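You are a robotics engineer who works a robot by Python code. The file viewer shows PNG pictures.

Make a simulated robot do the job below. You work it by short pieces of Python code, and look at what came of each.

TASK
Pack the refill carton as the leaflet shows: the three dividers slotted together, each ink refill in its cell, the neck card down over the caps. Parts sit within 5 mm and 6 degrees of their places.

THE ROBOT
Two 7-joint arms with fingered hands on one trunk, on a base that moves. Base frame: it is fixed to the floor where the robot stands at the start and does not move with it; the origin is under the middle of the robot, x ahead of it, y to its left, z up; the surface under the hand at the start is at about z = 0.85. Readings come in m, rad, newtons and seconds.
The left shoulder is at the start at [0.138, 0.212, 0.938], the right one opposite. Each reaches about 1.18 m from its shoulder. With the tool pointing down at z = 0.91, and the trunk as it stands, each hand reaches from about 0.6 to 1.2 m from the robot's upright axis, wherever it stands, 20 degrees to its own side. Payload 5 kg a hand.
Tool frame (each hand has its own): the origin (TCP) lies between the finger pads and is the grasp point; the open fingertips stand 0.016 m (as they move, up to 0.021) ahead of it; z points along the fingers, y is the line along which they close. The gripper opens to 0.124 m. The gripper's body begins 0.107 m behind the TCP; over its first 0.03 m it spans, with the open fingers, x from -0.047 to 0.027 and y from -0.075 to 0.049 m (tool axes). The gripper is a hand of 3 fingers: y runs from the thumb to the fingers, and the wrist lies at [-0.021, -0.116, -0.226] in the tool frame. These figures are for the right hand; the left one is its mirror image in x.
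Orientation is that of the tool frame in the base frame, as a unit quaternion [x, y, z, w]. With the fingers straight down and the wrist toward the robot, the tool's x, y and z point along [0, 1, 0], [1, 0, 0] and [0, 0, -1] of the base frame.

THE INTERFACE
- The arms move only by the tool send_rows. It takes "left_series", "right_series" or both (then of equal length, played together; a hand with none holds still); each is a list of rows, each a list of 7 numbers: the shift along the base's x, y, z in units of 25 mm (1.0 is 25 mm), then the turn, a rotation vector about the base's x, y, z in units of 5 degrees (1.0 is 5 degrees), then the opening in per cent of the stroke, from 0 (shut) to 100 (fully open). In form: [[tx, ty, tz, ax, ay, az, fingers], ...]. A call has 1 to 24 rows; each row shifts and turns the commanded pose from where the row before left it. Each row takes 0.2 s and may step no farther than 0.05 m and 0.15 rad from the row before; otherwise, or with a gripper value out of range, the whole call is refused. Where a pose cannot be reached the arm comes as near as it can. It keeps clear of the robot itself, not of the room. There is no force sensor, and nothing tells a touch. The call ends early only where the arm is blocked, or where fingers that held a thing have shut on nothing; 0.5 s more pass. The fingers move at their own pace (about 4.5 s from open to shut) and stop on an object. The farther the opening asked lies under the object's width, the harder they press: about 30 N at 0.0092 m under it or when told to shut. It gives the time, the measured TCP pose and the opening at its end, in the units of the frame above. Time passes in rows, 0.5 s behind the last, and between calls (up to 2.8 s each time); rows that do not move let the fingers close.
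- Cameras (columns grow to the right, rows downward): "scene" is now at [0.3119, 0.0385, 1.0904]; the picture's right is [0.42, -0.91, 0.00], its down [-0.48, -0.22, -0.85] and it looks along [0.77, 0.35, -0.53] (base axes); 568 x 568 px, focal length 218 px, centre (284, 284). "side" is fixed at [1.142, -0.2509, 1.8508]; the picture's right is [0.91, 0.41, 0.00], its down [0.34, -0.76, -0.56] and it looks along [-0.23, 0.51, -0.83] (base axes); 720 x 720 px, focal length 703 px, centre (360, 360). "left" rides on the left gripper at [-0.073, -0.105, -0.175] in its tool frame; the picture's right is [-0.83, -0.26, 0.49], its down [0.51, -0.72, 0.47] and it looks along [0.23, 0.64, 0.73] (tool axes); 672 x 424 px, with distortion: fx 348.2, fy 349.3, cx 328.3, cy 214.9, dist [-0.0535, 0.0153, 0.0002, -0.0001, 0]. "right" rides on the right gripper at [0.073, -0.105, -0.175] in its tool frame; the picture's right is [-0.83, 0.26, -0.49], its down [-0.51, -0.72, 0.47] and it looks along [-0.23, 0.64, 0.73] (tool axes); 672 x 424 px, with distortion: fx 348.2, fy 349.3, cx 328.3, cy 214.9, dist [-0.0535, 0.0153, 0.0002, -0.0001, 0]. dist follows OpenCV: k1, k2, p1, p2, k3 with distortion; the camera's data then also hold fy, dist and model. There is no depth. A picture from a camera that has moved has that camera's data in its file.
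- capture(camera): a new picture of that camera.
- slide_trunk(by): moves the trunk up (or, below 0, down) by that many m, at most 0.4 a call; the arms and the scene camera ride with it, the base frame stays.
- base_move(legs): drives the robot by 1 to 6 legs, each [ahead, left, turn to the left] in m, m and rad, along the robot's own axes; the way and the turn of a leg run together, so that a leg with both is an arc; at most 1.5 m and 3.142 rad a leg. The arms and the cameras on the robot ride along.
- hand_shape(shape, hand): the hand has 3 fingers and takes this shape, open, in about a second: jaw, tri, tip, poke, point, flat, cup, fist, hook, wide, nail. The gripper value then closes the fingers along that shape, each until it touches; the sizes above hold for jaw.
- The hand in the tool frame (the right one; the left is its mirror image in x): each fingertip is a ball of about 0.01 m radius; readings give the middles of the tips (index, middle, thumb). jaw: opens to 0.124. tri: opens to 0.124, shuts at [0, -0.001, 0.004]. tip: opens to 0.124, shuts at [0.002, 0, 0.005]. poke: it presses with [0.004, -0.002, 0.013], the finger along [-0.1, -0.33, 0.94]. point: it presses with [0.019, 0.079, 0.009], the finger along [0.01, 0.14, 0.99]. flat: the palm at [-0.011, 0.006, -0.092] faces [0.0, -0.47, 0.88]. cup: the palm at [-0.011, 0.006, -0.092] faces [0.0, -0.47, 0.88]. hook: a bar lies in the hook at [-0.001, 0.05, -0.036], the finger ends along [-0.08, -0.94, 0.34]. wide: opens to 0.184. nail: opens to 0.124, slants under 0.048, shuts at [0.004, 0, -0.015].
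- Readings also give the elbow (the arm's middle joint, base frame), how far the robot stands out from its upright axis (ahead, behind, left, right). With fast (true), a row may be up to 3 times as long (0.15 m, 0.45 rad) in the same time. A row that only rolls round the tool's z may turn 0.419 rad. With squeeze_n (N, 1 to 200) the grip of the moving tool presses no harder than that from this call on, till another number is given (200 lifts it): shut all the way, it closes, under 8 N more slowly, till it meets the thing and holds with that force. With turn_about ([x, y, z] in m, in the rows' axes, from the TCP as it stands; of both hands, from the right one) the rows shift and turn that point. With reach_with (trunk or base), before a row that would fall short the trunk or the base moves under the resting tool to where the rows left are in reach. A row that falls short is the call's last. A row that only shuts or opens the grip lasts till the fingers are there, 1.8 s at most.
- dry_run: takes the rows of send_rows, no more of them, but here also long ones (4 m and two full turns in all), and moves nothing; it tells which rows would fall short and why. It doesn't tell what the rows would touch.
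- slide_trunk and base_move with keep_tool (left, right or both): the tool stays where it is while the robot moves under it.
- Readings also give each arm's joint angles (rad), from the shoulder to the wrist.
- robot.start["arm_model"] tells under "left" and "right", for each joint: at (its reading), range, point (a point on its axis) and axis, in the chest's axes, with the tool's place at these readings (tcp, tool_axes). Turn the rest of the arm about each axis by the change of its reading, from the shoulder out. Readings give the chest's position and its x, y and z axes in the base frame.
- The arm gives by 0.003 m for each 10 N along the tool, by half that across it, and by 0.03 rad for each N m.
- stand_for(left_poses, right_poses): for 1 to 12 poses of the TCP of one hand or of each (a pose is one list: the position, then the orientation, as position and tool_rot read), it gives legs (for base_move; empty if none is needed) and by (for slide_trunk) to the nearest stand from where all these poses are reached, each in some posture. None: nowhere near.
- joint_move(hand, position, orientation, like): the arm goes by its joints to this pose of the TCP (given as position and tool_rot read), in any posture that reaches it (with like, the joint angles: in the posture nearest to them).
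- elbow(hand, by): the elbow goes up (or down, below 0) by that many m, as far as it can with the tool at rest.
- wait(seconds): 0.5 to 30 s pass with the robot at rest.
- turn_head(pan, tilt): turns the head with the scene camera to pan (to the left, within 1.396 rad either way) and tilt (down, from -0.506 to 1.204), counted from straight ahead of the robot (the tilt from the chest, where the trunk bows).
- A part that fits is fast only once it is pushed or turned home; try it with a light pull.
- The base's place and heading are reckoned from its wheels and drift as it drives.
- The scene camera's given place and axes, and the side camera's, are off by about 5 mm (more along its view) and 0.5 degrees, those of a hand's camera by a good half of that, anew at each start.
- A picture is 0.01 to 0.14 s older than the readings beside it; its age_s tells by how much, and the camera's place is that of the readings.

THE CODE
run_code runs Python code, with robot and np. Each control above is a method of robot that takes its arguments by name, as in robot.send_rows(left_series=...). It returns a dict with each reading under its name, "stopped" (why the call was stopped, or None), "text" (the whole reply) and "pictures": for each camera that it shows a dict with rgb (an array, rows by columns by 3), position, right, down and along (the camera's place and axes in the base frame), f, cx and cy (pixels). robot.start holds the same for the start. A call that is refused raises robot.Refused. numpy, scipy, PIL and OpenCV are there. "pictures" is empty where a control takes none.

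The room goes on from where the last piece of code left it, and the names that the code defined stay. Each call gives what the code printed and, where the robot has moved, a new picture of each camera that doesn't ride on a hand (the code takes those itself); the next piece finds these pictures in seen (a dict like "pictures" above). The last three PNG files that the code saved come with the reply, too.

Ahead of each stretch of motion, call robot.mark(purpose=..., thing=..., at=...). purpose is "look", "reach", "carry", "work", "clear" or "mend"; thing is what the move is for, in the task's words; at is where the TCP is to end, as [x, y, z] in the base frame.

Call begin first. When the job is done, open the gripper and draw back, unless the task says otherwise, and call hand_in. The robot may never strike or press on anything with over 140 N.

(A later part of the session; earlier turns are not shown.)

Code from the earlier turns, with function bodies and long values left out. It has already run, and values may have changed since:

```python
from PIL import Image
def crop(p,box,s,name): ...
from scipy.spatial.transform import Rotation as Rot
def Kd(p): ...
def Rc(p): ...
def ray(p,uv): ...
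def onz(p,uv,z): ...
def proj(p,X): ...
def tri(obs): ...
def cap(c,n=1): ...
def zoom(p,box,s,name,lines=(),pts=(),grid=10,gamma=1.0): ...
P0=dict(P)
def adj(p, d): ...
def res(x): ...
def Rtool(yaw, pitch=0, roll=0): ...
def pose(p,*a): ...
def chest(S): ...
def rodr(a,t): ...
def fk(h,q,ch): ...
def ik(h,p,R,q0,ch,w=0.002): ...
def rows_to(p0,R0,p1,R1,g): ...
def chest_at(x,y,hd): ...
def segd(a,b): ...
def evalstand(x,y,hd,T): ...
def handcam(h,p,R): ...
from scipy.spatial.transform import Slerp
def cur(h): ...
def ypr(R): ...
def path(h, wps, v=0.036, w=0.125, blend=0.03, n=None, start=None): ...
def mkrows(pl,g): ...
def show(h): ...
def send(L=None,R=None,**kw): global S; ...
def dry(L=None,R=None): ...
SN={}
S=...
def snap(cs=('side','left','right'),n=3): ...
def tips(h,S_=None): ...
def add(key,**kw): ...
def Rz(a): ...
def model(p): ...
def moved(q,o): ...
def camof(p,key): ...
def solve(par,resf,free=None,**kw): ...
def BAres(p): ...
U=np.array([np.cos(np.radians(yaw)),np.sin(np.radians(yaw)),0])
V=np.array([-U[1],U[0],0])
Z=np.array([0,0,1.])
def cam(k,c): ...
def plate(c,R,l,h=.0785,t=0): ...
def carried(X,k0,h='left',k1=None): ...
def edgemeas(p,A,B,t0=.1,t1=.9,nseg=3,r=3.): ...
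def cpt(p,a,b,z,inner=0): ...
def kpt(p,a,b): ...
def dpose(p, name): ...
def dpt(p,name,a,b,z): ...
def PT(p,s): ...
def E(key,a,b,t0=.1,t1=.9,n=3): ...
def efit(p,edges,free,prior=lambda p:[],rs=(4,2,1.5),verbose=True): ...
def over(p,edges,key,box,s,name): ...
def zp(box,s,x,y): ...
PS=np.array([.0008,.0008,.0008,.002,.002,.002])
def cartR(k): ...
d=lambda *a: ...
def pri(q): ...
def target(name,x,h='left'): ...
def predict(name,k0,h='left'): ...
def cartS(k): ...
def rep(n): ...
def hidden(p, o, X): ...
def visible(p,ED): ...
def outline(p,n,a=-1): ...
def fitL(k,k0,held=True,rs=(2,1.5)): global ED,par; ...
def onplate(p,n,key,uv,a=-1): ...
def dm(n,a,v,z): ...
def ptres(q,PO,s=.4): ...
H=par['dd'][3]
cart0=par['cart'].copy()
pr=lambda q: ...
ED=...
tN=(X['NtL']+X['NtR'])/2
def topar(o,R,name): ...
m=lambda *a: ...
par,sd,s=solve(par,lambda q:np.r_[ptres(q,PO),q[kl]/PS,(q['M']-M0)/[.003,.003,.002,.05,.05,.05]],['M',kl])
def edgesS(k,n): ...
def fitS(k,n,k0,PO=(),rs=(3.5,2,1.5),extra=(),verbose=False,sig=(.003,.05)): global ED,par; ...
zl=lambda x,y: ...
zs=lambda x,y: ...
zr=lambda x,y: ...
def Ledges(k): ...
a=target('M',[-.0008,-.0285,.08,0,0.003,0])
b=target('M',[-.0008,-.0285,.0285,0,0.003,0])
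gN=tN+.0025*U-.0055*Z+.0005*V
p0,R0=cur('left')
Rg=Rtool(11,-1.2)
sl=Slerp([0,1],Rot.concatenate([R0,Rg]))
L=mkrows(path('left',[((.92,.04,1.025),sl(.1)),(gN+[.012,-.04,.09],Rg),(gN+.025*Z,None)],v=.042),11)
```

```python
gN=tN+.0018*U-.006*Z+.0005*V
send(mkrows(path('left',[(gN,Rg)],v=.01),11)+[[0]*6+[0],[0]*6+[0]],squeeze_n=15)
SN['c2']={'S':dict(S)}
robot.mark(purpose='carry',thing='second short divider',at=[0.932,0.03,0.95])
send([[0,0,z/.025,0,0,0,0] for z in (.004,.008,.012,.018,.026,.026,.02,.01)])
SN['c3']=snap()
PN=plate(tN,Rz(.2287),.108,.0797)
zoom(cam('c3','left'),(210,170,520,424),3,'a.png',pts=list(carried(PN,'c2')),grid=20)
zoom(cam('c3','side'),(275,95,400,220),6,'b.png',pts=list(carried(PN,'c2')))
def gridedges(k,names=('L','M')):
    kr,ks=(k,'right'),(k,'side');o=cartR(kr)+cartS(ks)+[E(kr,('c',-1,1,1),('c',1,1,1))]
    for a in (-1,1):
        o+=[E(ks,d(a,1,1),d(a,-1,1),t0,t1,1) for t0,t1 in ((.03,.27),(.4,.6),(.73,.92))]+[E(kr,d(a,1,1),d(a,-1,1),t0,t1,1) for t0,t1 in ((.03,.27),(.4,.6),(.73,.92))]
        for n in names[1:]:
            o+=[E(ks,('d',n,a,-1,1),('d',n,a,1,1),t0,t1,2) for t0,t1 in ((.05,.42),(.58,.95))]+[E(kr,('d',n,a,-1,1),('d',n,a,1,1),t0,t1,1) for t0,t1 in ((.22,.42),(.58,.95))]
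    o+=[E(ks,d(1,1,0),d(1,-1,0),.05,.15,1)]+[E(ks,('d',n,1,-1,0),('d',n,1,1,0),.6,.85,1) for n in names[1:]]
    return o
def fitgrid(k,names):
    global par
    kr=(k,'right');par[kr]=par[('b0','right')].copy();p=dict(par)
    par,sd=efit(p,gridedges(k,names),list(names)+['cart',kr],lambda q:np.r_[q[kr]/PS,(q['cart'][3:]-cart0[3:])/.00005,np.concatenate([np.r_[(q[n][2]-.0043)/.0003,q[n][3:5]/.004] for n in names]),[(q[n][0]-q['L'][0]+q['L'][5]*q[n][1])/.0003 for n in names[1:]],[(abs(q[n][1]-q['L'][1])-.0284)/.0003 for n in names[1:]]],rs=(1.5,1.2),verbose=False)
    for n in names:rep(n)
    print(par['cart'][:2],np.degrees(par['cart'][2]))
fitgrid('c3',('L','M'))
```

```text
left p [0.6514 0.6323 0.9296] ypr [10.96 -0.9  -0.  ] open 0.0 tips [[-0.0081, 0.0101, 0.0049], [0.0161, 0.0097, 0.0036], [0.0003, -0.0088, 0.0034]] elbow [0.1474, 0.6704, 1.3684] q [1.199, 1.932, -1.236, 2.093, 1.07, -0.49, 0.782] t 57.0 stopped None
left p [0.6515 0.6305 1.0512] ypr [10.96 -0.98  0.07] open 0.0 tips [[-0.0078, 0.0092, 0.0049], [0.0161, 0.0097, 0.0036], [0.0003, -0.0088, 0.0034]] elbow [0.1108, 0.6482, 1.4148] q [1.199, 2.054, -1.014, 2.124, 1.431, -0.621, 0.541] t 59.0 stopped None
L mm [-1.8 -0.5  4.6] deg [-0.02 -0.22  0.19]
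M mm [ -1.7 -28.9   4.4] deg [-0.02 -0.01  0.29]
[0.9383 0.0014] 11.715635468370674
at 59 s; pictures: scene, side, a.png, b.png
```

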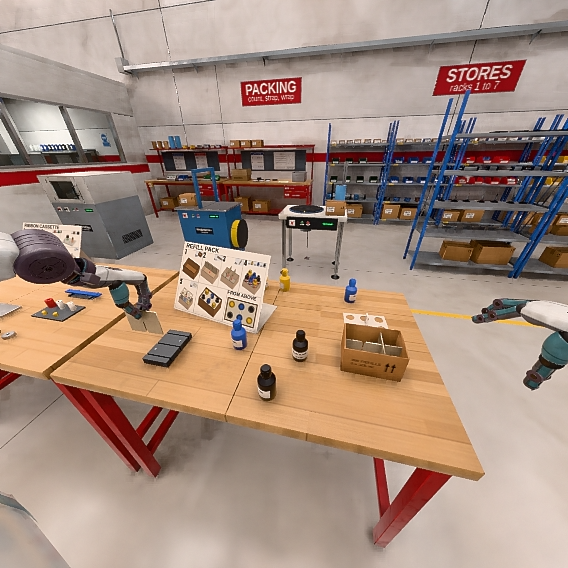

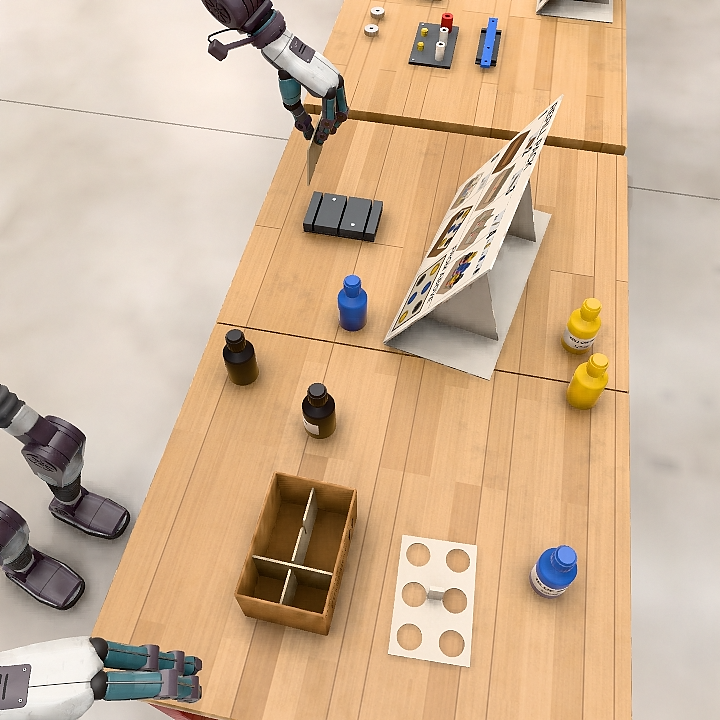

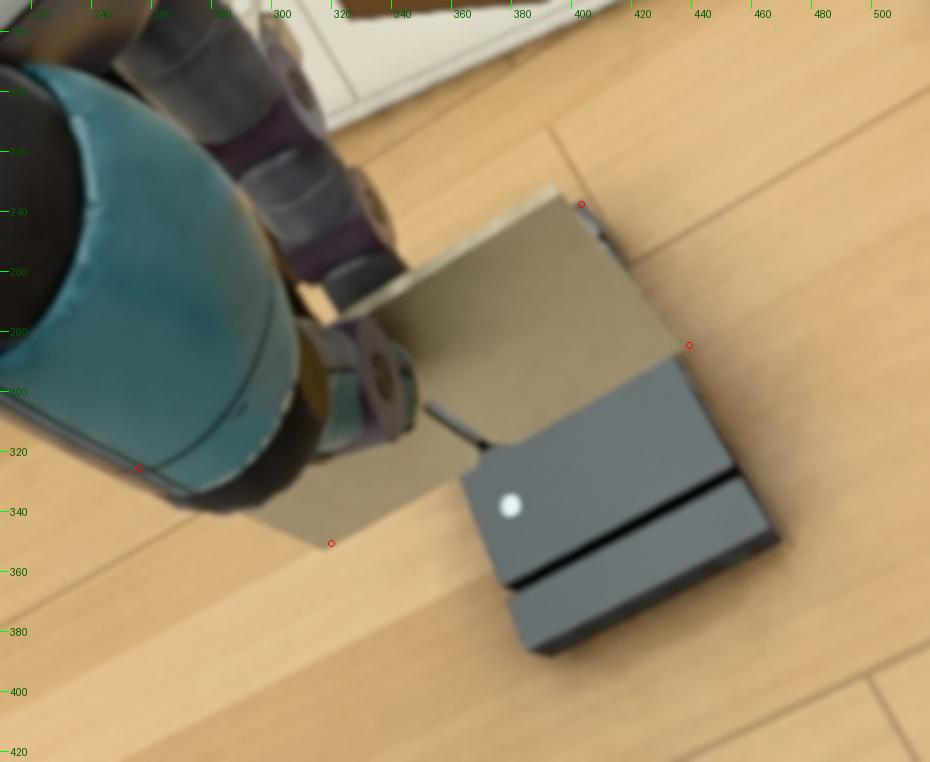

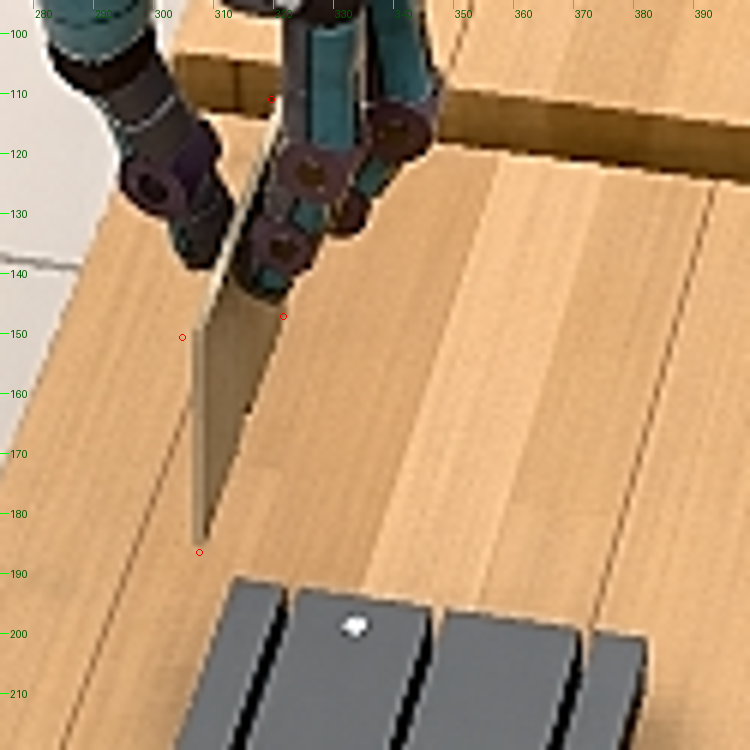

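```python
kl,ks=('c3','left'),('c3','side');nn=lambda *a:('d','N')+a
par['N']=topar(carried(tN-.0797*Z,'c2'),Rz(.2287),'N');par[kl]=np.zeros(6);M0=par['N'].copy()
PO=[(kl,nn(0,-1,1),zp((210,170),3,557,187)),(kl,nn(-1,-1,0),zp((210,170),3,685,349)),(kl,nn(-1,1,0),zp((210,170),3,324,550)),(ks,nn(0,-1,1),zp((275,95),6,197,329)),(ks,nn(0,-1,0),zp((275,95),6,199,545))]
par,sd,s=solve(par,lambda q:np.r_[ptres(q,PO),q[kl]/PS,(q['N']-M0)/[.003,.003,.002,.05,.05,.05]],['N',kl]);print(s.cost,par[kl])
o,R=dpose(par,'N');print(Rot.from_matrix(R).as_euler('ZYX',degrees=True))
tp,tR=target('N',[-.002,.0279,.112,0,0,0]);print(tp,ypr(tR))
p0,R0=cur('left');sl=Slerp([0,1],Rot.concatenate([R0,tR]))
L=mkrows(path('left',[((.72,.5,1.08),sl(.2)),(tp+[-.01,.03,.03],tR),(tp,None)],v=.04),0)
if dry(L):
    send(L);SN['c4']=snap();par['N']=predict('N','c3');rep('N')
    par[('c4','left')]=par[('b4','left')].copy();par[('c4','right')]=par[('c3','right')].copy()
    zoom(cam('c4','left'),(210,150,560,424),3,'a.png',pts=outline(par,'N'),grid=20,gamma=.7)
    zoom(cam('c4','side'),(220,460,370,650),5,'b.png',pts=outline(par,'N',1),gamma=.7)
    zoom(cam('c4','right'),(10,50,290,320),4,'c.png',pts=outline(par,'N',1),grid=20)
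```

```text
2.037195065477147 [ 0.0005  0.0001  0.0003  0.      0.0007 -0.0002]
[12.9895  2.9366 -0.5138]
[0.931  0.0293 1.0334] [-80.3527  -3.9002   0.6873]
19 rows: every row is in reach
left p [0.93   0.03   1.0372] ypr [-80.05  -3.99   0.92] open 0.0 tips [[-0.0078, 0.0105, 0.0054], [0.0161, 0.0097, 0.0036], [0.0003, -0.0088, 0.0034]] elbow [0.619, 0.44, 1.091] q [1.55, 0.55, -0.888, 1.595, 1.52, -1.354, -0.548] t 63.2 stopped None
N mm [ -2.6  28.7 115.8] deg [-0.1  -0.23  0.32]
at 63 s; pictures: scene, side, a.png, b.png, c.png
```

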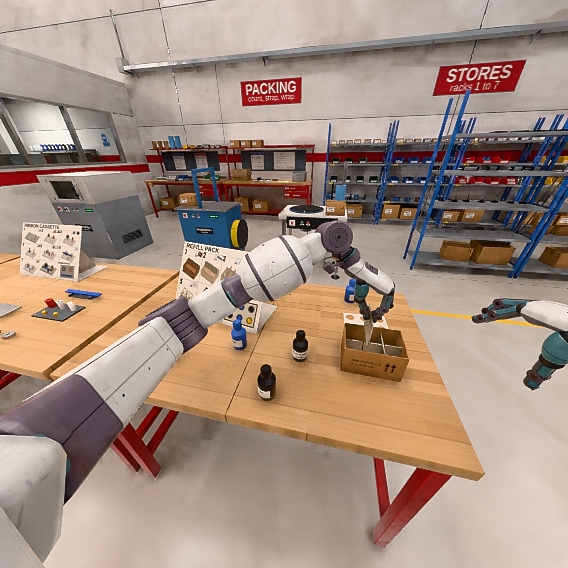

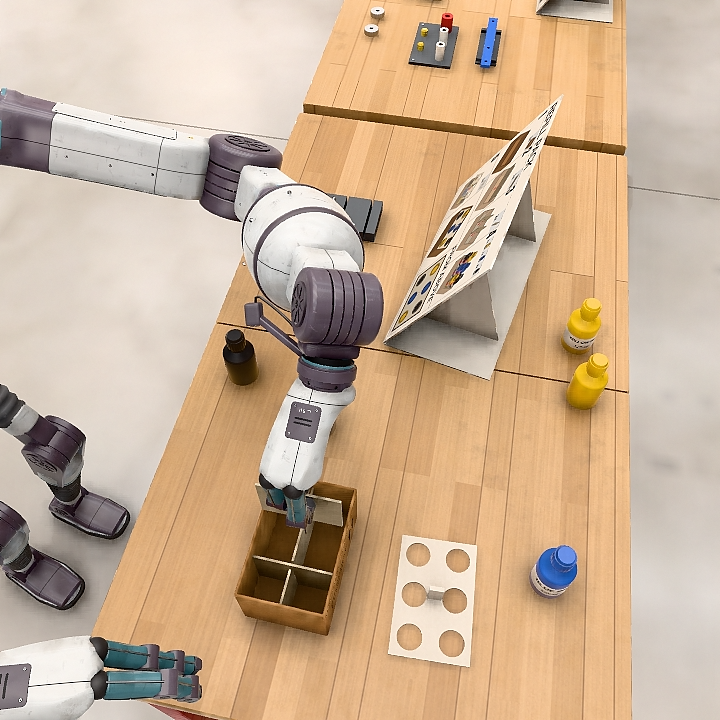

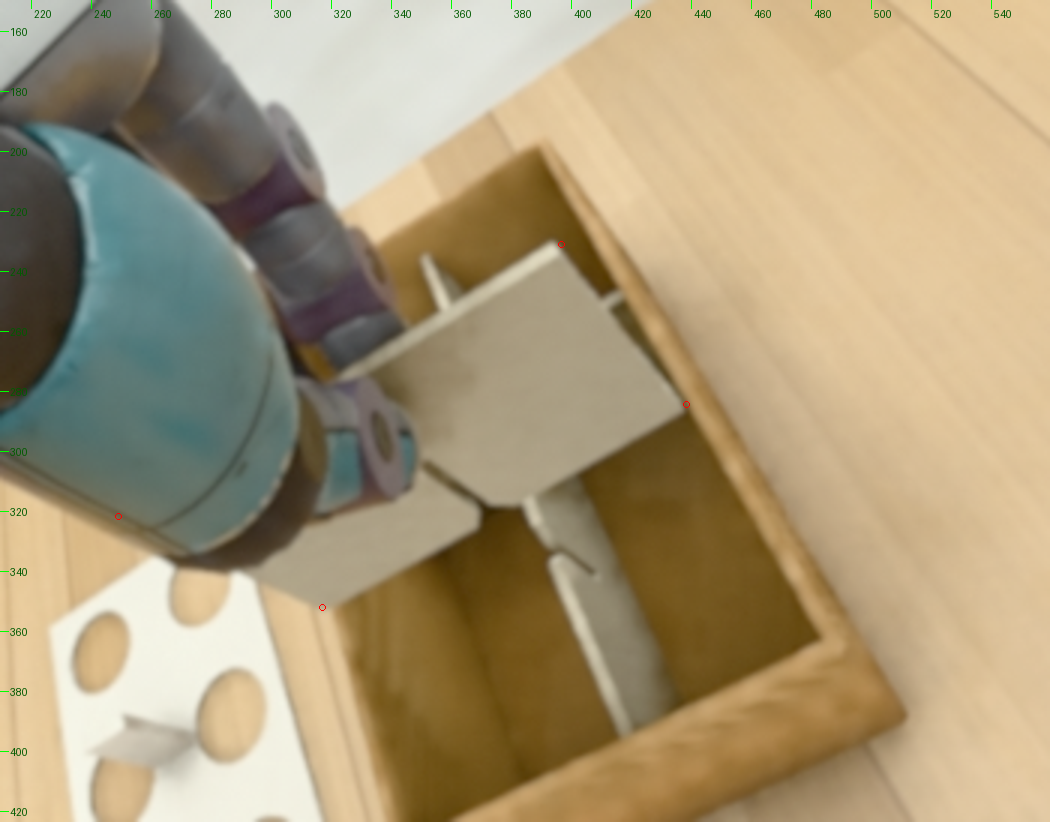

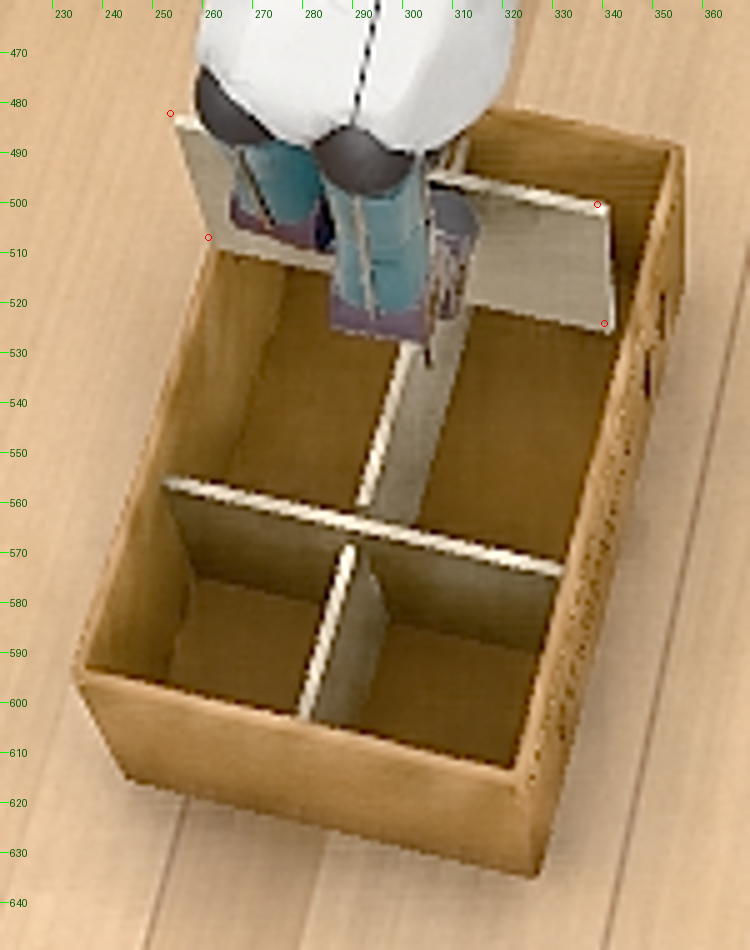

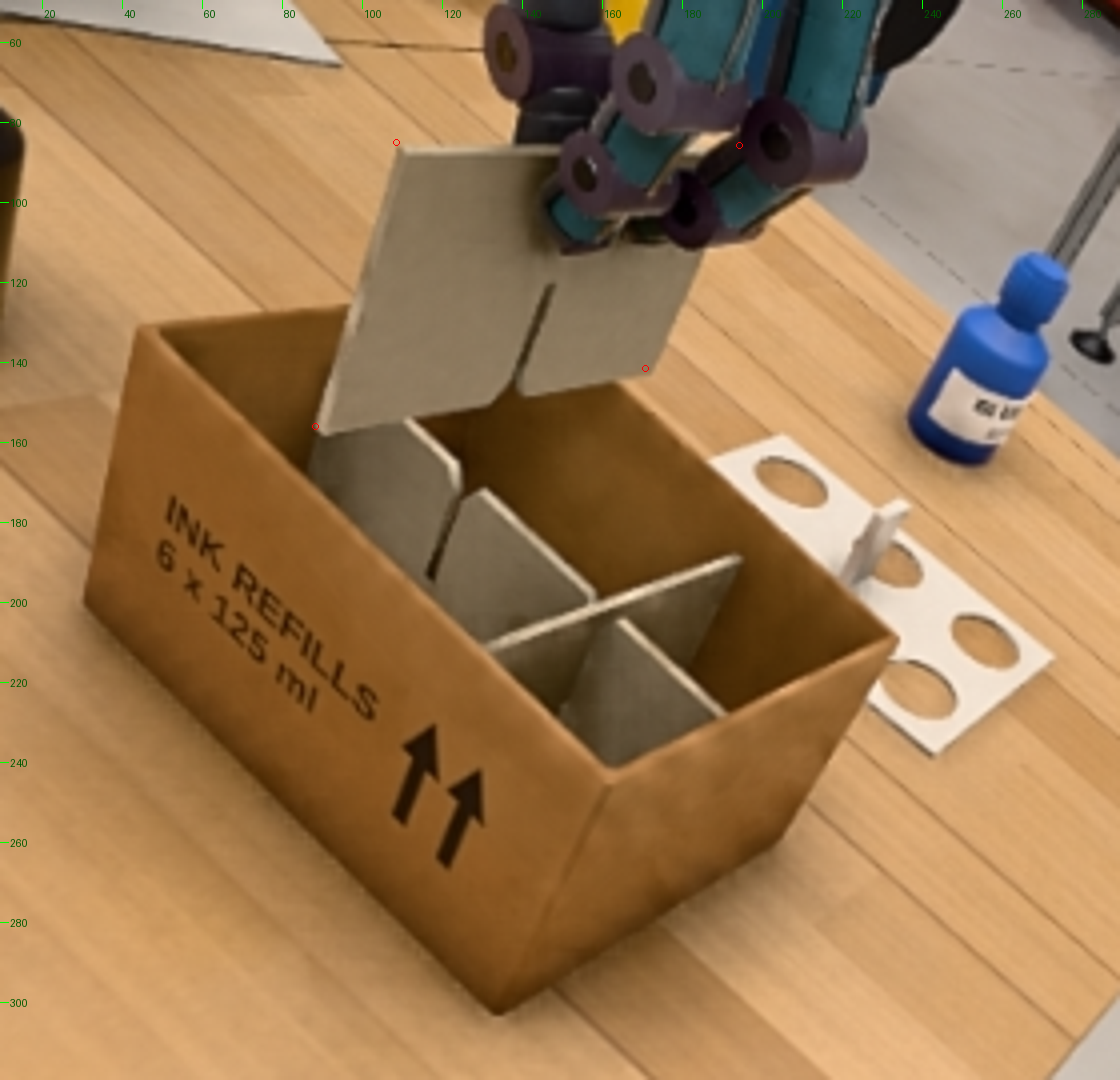

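```python
_eS=edgesS
def edgesS(k,n):
    kl,kr,ks=[(k,c) for c in ('left','right','side')]
    o=[e for e in _eS(k,n) if not(e[0]==kl and e[1][0] in 'kc')]
    return o+[E(kl,('c',-1,-1,1),('c',-1,1,1),.1,.9),E(kl,('c',1,-1,1),('c',1,1,1),.75,.95,2),E(kl,('c',-1,1,1,1),('c',1,1,1,1),.1,.8),E(kl,('k',-1,-1),('k',-1,1),.3,.7),E(kl,('k',1,-1),('k',1,1),.05,.5),E(kl,dm('L',1,.037,H),dm('L',1,.065,H),n=2)]
kl,kr,ks=[('c4',c) for c in ('left','right','side')]
PO=[(kl,dm('L',0,.0347,H),zl(554,560)),(kl,d(0,-1,1),zl(425,256)),(kl,('k',1,-1),zl(49,627)),(kl,('c',-1,1,0),zl(908,715)),(kl,nn(-1,-1,0),zl(686,409)),(kl,nn(-1,1,0),zl(324,610)),
(ks,nn(0,1,1),zs(608,208)),(ks,nn(1,1,0),zs(612,333)),(ks,nn(0,-1,1),zs(174,119)),(kr,nn(1,-1,0),zr(322,435)),(kr,nn(0,-1,1),zr(400,148)),(kr,nn(1,1,0),zr(651,374))]
fitS('c4','N','c4',PO,rs=(2,1.5))
assert abs(par['N'][0])<.004 and abs(par['N'][1]-.028)<.004
a=target('N',[-.0004,.0279,.103,0,0,0]);b=target('N',[-.0008,.0279,.089,0,0,0])
send(mkrows(path('left',[a,b],v=.005,blend=.002),0))
SN['c5']=snap();par['N']=predict('N','c4');rep('N')
fitS('c5','N','c4',rs=(2.5,1.5))
over(par,ED,('c5','left'),(210,150,560,424),2.5,'a.png');over(par,ED,('c5','right'),(60,80,230,230),5,'b.png')
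```

```text
N mm [ -0.7  27.4 113.2] deg [ 0.21 -0.38  0.43]
sd [0.135  0.1124 0.1786] [0.1191 0.1254 0.1054] [-0.003   0.0005  0.0024 -0.003   0.0005 -0.0014] [ 0.0005 -0.0002  0.0002  0.0022  0.0002 -0.0001]
[ 0.3  0.7 -0.1 -0.9  0.2  0.3  1.1  0.9  0.   0.5  0.5  0.5 -0.8  0.3 -0.3 -0.1  0.9  0.2  0.5  0.2  0.4  1.  -0.1  0.1]
left p [0.9306 0.0322 1.0134] ypr [-80.49  -4.19   0.57] open 0.0 tips [[-0.0078, 0.0105, 0.0054], [0.0161, 0.0097, 0.0036], [0.0003, -0.0088, 0.0034]] elbow [0.615, 0.4404, 1.0824] q [1.518, 0.55, -0.89, 1.583, 1.517, -1.337, -0.581] t 64.9 stopped None
N mm [-0.2 29.2 89.4] deg [ 0.03 -0.03 -0.04]
N mm [ 0.5 28.5 88.1] deg [ 0.09 -0.29  0.07]
sd [0.184  0.1327 0.2071] [0.1477 0.2073 0.1362] [-0.0016  0.0011  0.0021 -0.0017 -0.0007 -0.0001] [ 0.0009 -0.0003  0.0001  0.002  -0.0001  0.0005]
at 65 s; pictures: scene, side, a.png, b.png
```

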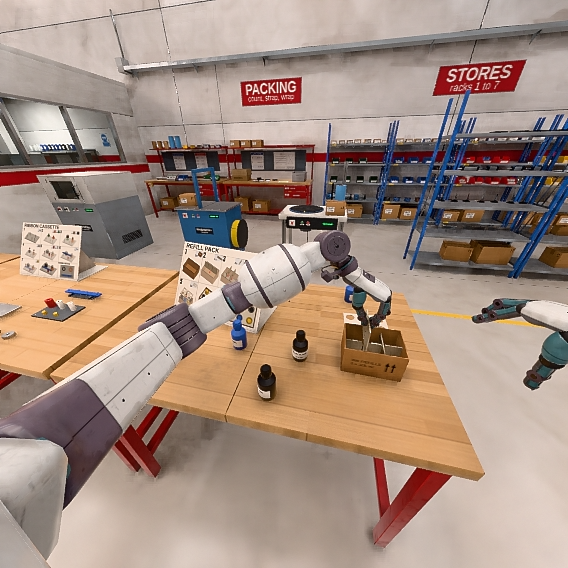

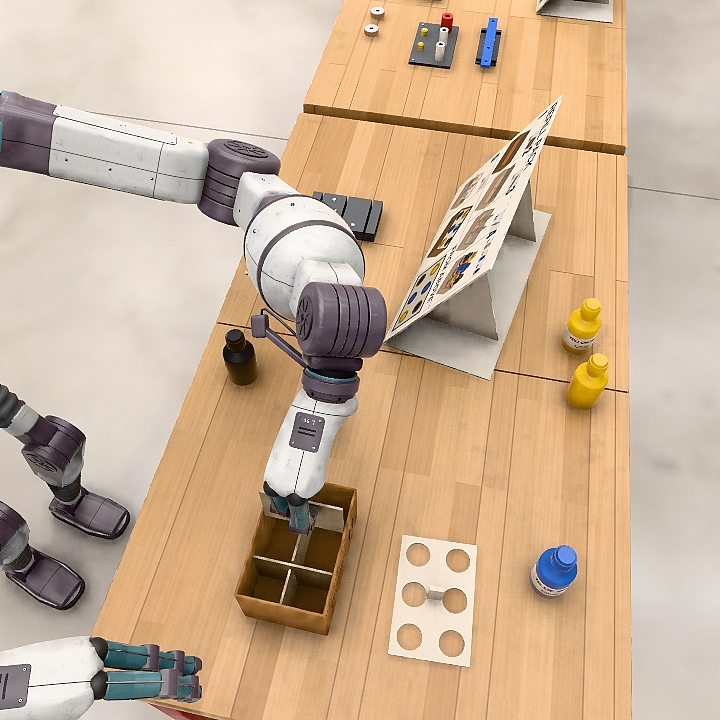

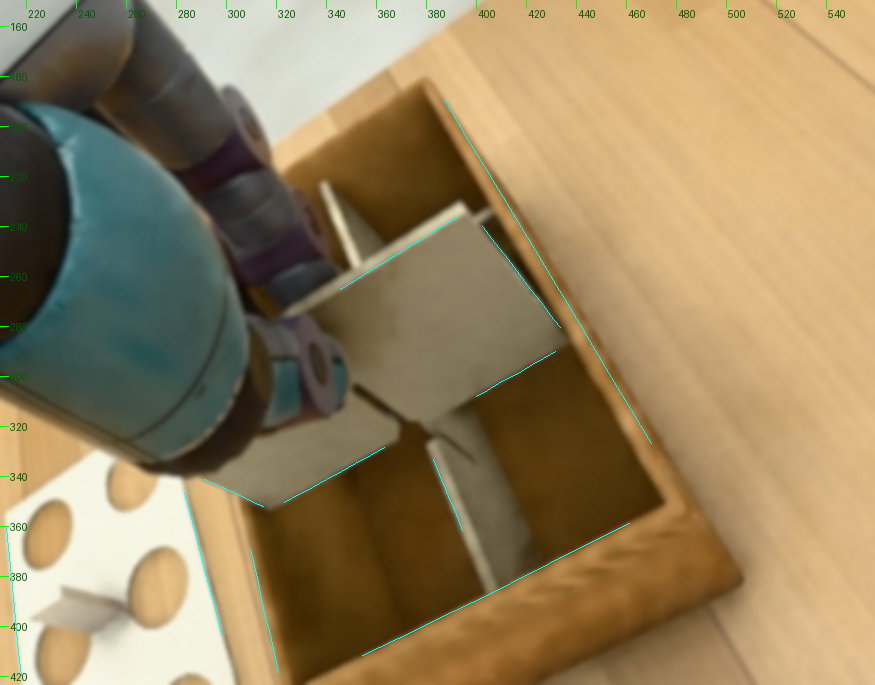

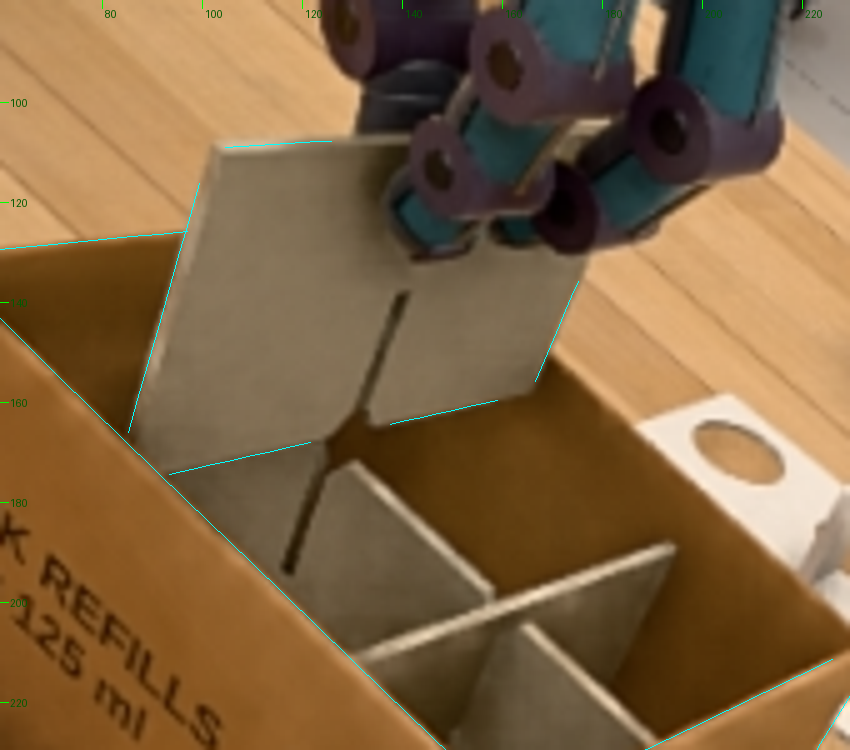

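```python
a=target('N',[-.0015,.0279,.082,0,0,0]);b=target('N',[-.0015,.0279,.0285,0,0,0])
send(mkrows(path('left',[a,b],v=.0055,blend=.002),0))
SN['c6']=snap(('left','right'));par['N']=predict('N','c5');rep('N')
par[('c6','left')]=par[('c5','left')];par[('c6','right')]=par[('c5','right')]
zoom(cam('c6','left'),(210,150,560,424),2.5,'a.png',pts=outline(par,'N'),grid=20,gamma=.7)
zoom(cam('c6','right'),(60,100,230,240),5,'c.png',pts=outline(par,'N',1)+outline(par,'L',0),grid=20,gamma=.7)
```

```text
left p [0.9302 0.0289 0.9517] ypr [-80.48  -4.38   0.1 ] open 0.0 tips [[-0.0078, 0.0105, 0.0054], [0.0161, 0.0097, 0.0036], [0.0003, -0.0088, 0.0034]] elbow [0.6014, 0.4387, 1.0568] q [1.456, 0.553, -0.918, 1.566, 1.496, -1.276, -0.63] t 68.0 stopped None
N mm [-1.2 25.1 26.4] deg [-0.08  0.19  0.05]
at 68 s; pictures: scene, side, a.png, c.png
```

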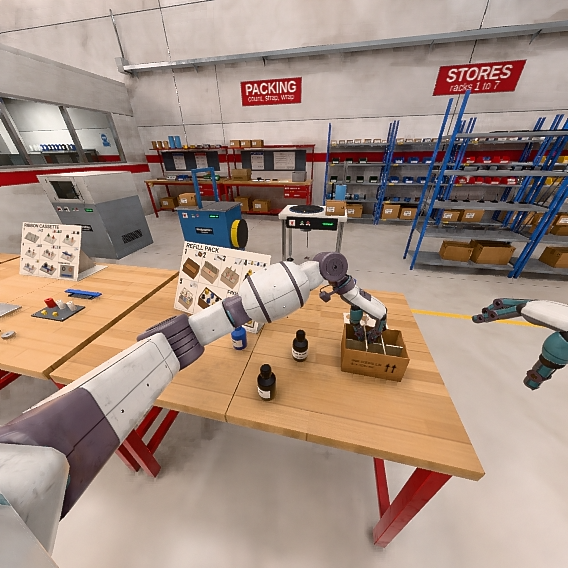

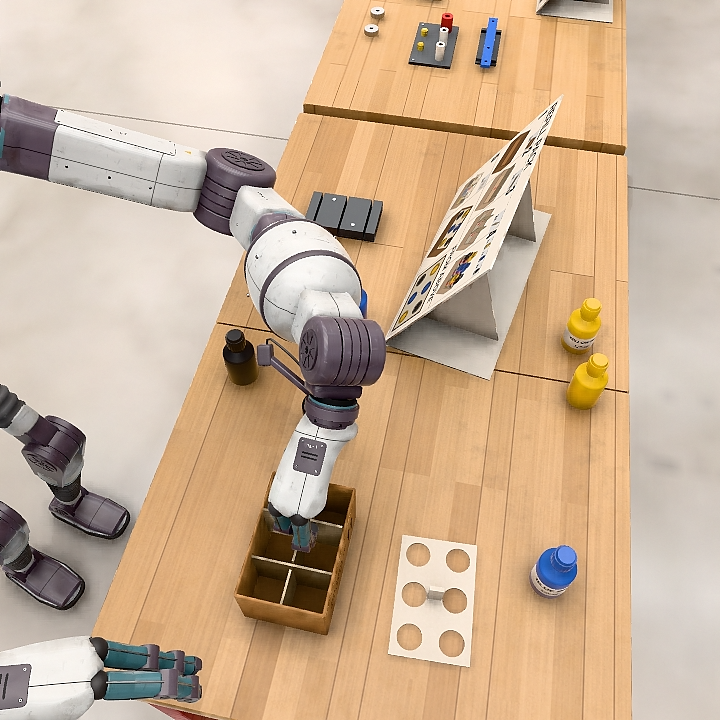

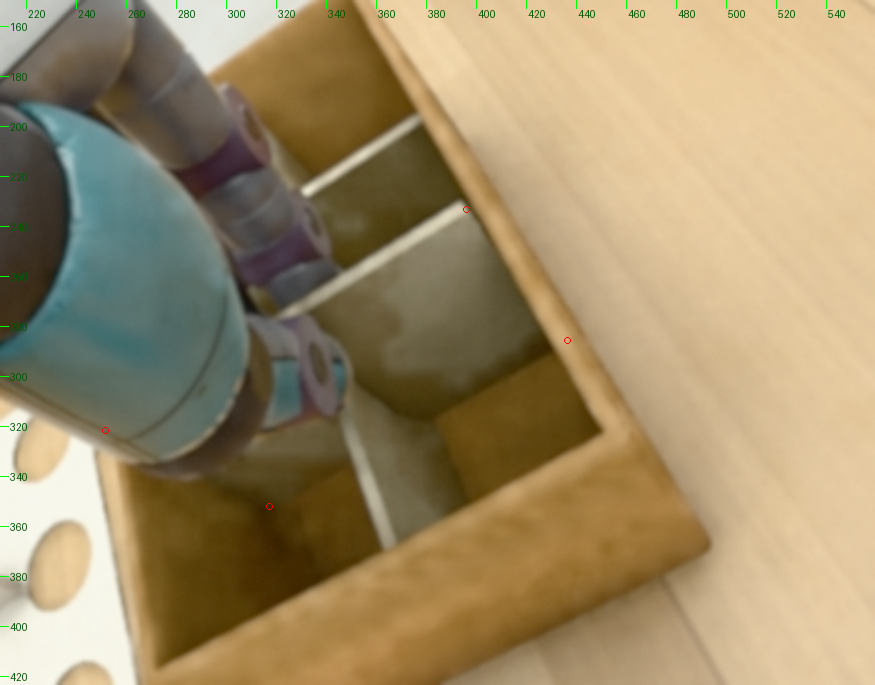

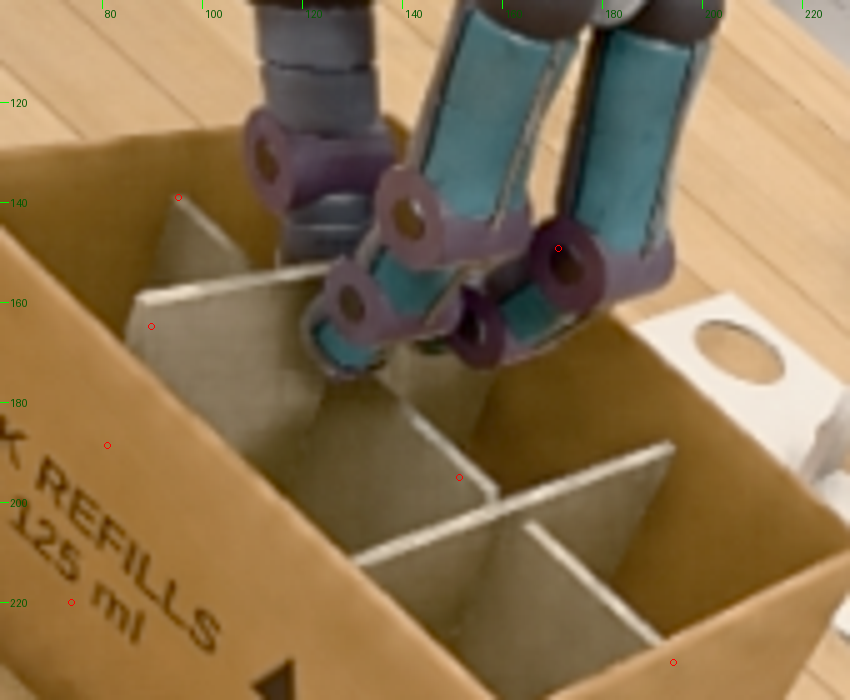

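```python
robot.mark(purpose='clear',thing='second short divider',at=[0.93,0.03,1.0])
send([[0]*6+[11]]+[[0,0,z/.025,0,0,0,g] for z,g in ((.006,11),(.014,14),(.018,20),(.012,25))])
SN['c7']=snap(n=4)
par[('c7','left')]=par[('c5','left')];par[('c7','right')]=par[('c5','right')];par['N']=np.array([-.0018,.0279,.0043,0,0,0])
zoom(cam('c7','left'),(210,130,560,424),3,'a.png',pts=outline(par,'N'),grid=20,gamma=.7)
zoom(cam('c7','right'),(60,110,230,250),6,'c.png',pts=outline(par,'N',1)+outline(par,'L',0),grid=20,gamma=.7)
def bottle(c,R=np.eye(3),prof=((.0235,0),(.0235,.072),(.0135,.088),(.0135,.109),(.011,.111))):
    t=np.linspace(0,2*np.pi,25);return [np.array(c)+np.c_[r*np.cos(t),r*np.sin(t),np.full(25,z)]@R.T for r,z in prof]
zoom(camof(par,('s','left')),(450,105,530,205),8,'b.png',lines=bottle(np.r_[par['blackB'],.8497]))
```

```text
left p [0.931  0.0295 1.0025] ypr [-80.48  -4.38   0.1 ] open 0.0293 tips [[-0.0075, 0.0252, 0.0049], [0.0153, 0.0249, 0.0051], [-0.0003, -0.0259, 0.0035]] elbow [0.6139, 0.4392, 1.0759] q [1.508, 0.548, -0.894, 1.58, 1.517, -1.328, -0.586] t 70.3 stopped None
at 70 s; pictures: scene, side, a.png, c.png, b.png
```

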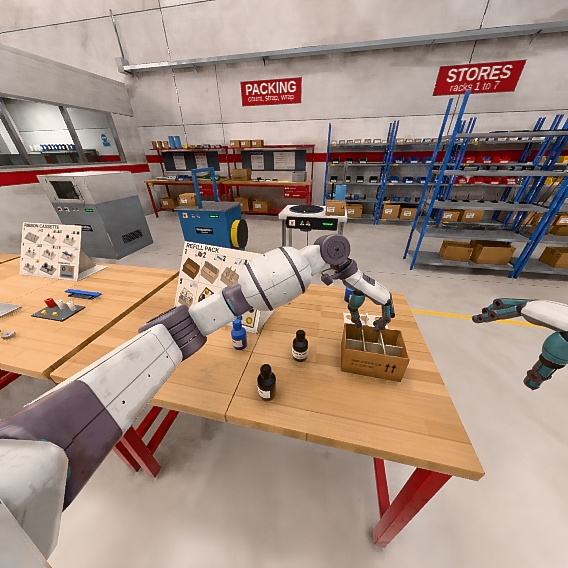

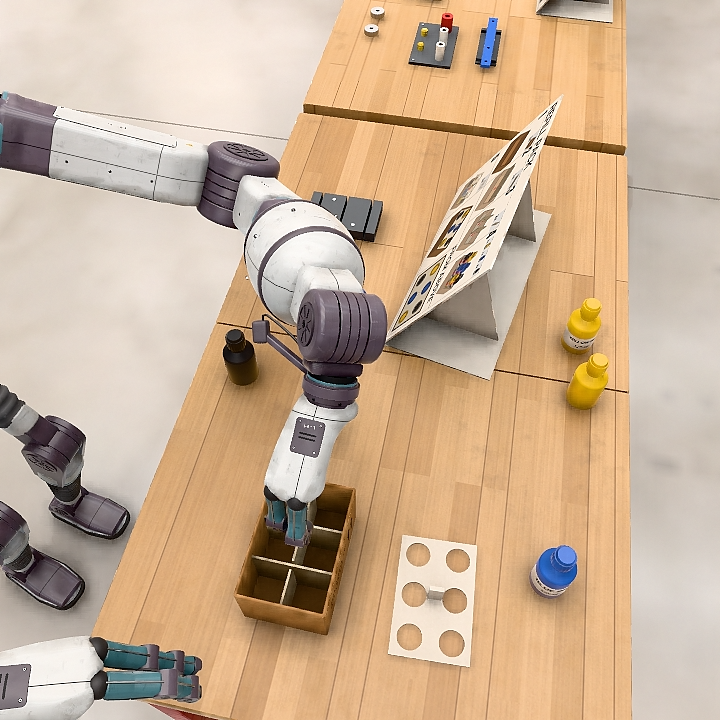

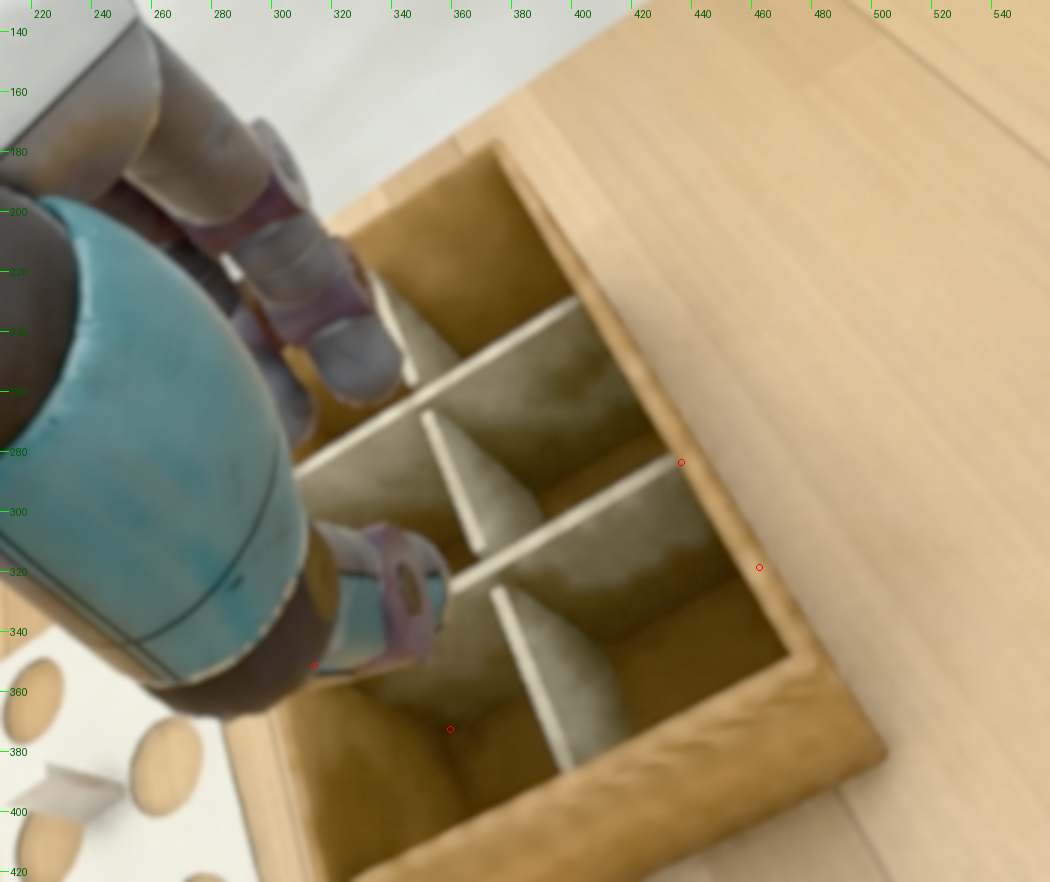

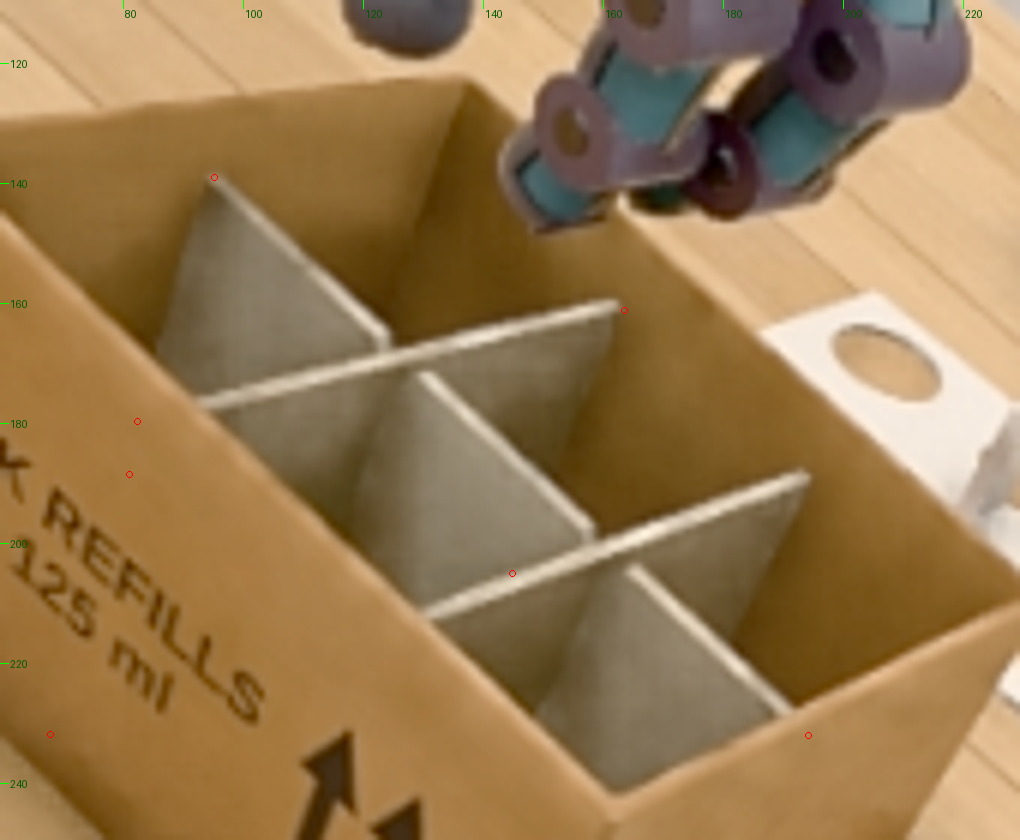

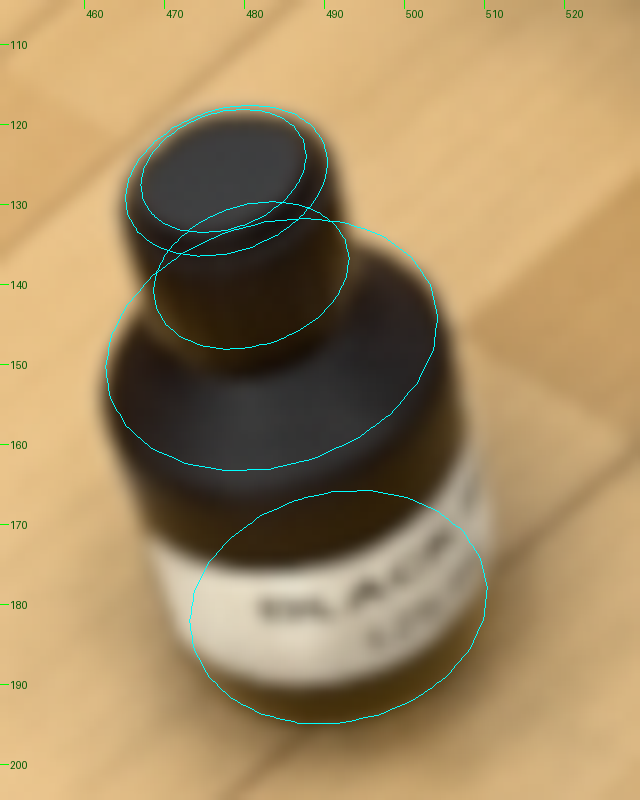

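```python
def graspat(b,R,h='left'):
    return np.r_[b[:2],par['zt'][0]+.1055]-R.apply([.0035 if h=='left' else -.0035,.001,0])
Rg=Rtool(-25,-1);g=graspat(par['blackB'],Rg)
robot.mark(purpose='reach',thing='first black ink refill',at=g.tolist())
L=mkrows(path('left',[(g+[.005,-.015,.065],Rg),(g+.028*Z,None)],v=.03,w=.11,blend=.02),37)
if dry(L):
    send(L);SN['d1']=snap()
    pf=((.0245,0),(.0245,.067),(.0145,.086),(.0145,.107),(.0115,.111))
    zoom(cam('d1','left'),(230,200,480,424),4,'a.png',lines=bottle(np.r_[par['blackB'],.8497],prof=pf),pts=list(tips('left')),grid=20)
    zoom(cam('d1','side'),(260,340,380,460),6,'b.png',lines=bottle(np.r_[par['blackB'],.8497],prof=pf),pts=list(tips('left')))
    fitgrid('d1',('L','M','N'))
```

```text
13 rows: every row is in reach
left p [0.8566 0.2131 0.983 ] ypr [-24.91  -0.83   0.02] open 0.0441 tips [[-0.0077, 0.0317, 0.0054], [0.0154, 0.0323, 0.0048], [0.0006, -0.0341, 0.0037]] elbow [0.467, 0.5947, 1.0933] q [1.293, 0.976, -0.812, 2.07, 0.998, -1.264, 0.466] t 73.2 stopped None
L mm [-0.6 -0.5  4.6] deg [ 0.04  0.01 -0.11]
M mm [ -0.7 -28.9   4.3] deg [-0.02 -0.01  0.28]
N mm [-0.6 27.9  4.4] deg [-0.   -0.01  0.53]
[0.9372 0.0009] 12.136684745249298
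at 73 s; pictures: scene, side, a.png, b.png
```

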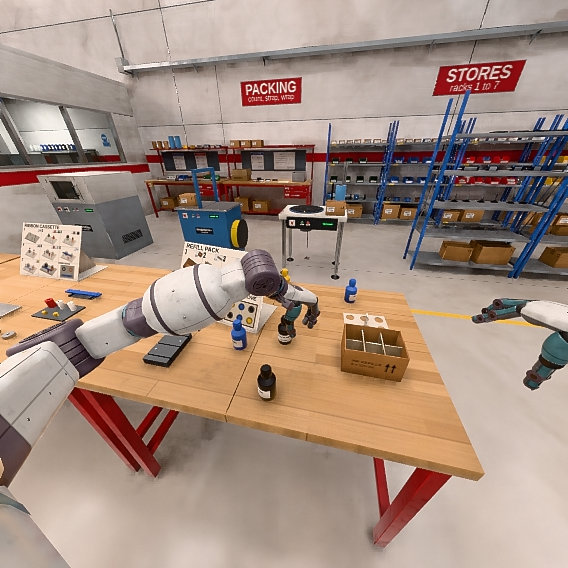

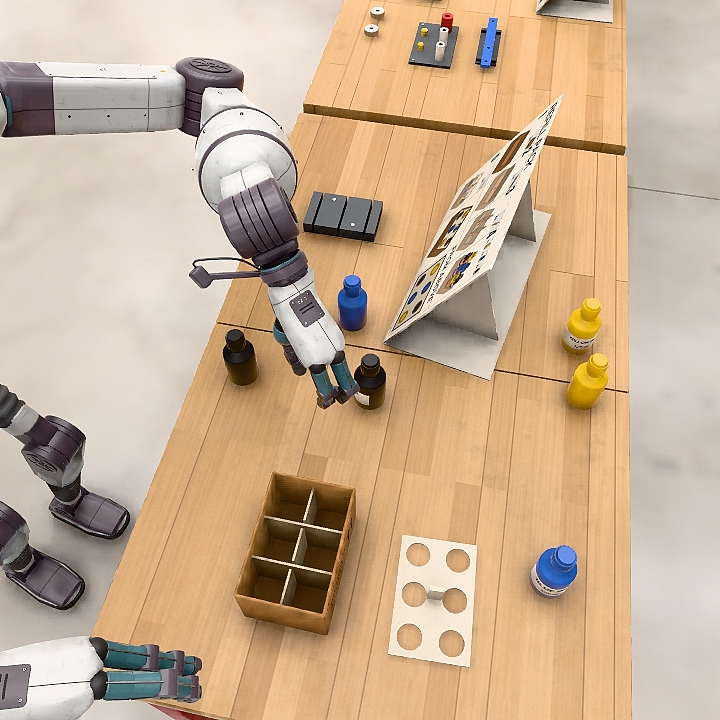

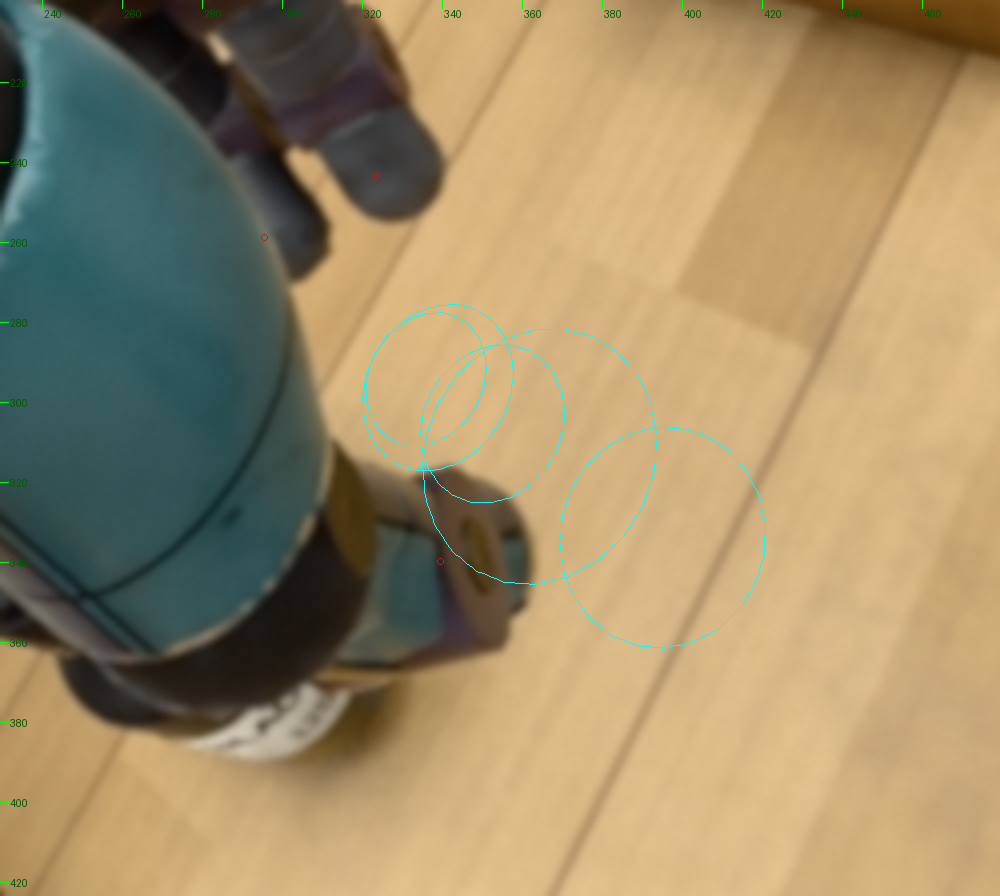

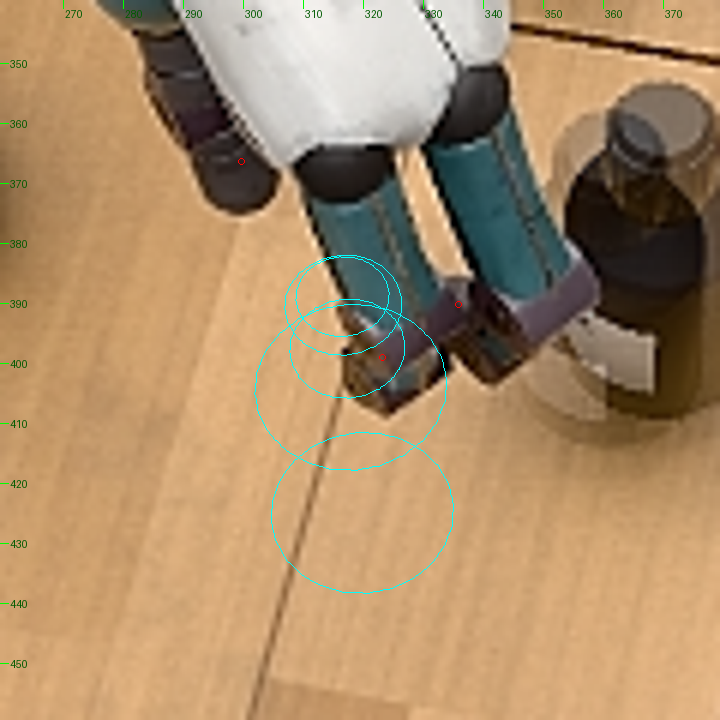

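```python
SN['d2']=snap();a=cap('side')
print(np.abs(a['rgb'][340:420,345:400].astype(float)-SN['d2']['side']['rgb'][340:420,345:400]).mean())
zoom(cam('d2','side'),(320,330,420,430),8,'a.png')
zoom(cam('d2','right'),(0,0,200,160),5,'b.png')
df=np.abs(SN['d2']['side']['rgb'].astype(float)-P0['side']['rgb']).max(2);Image.fromarray(np.clip(df*3,0,255).astype(np.uint8)).save('c.png')
```

```text
0.6645454545454546
at 73 s; pictures: a.png, b.png, c.png
```

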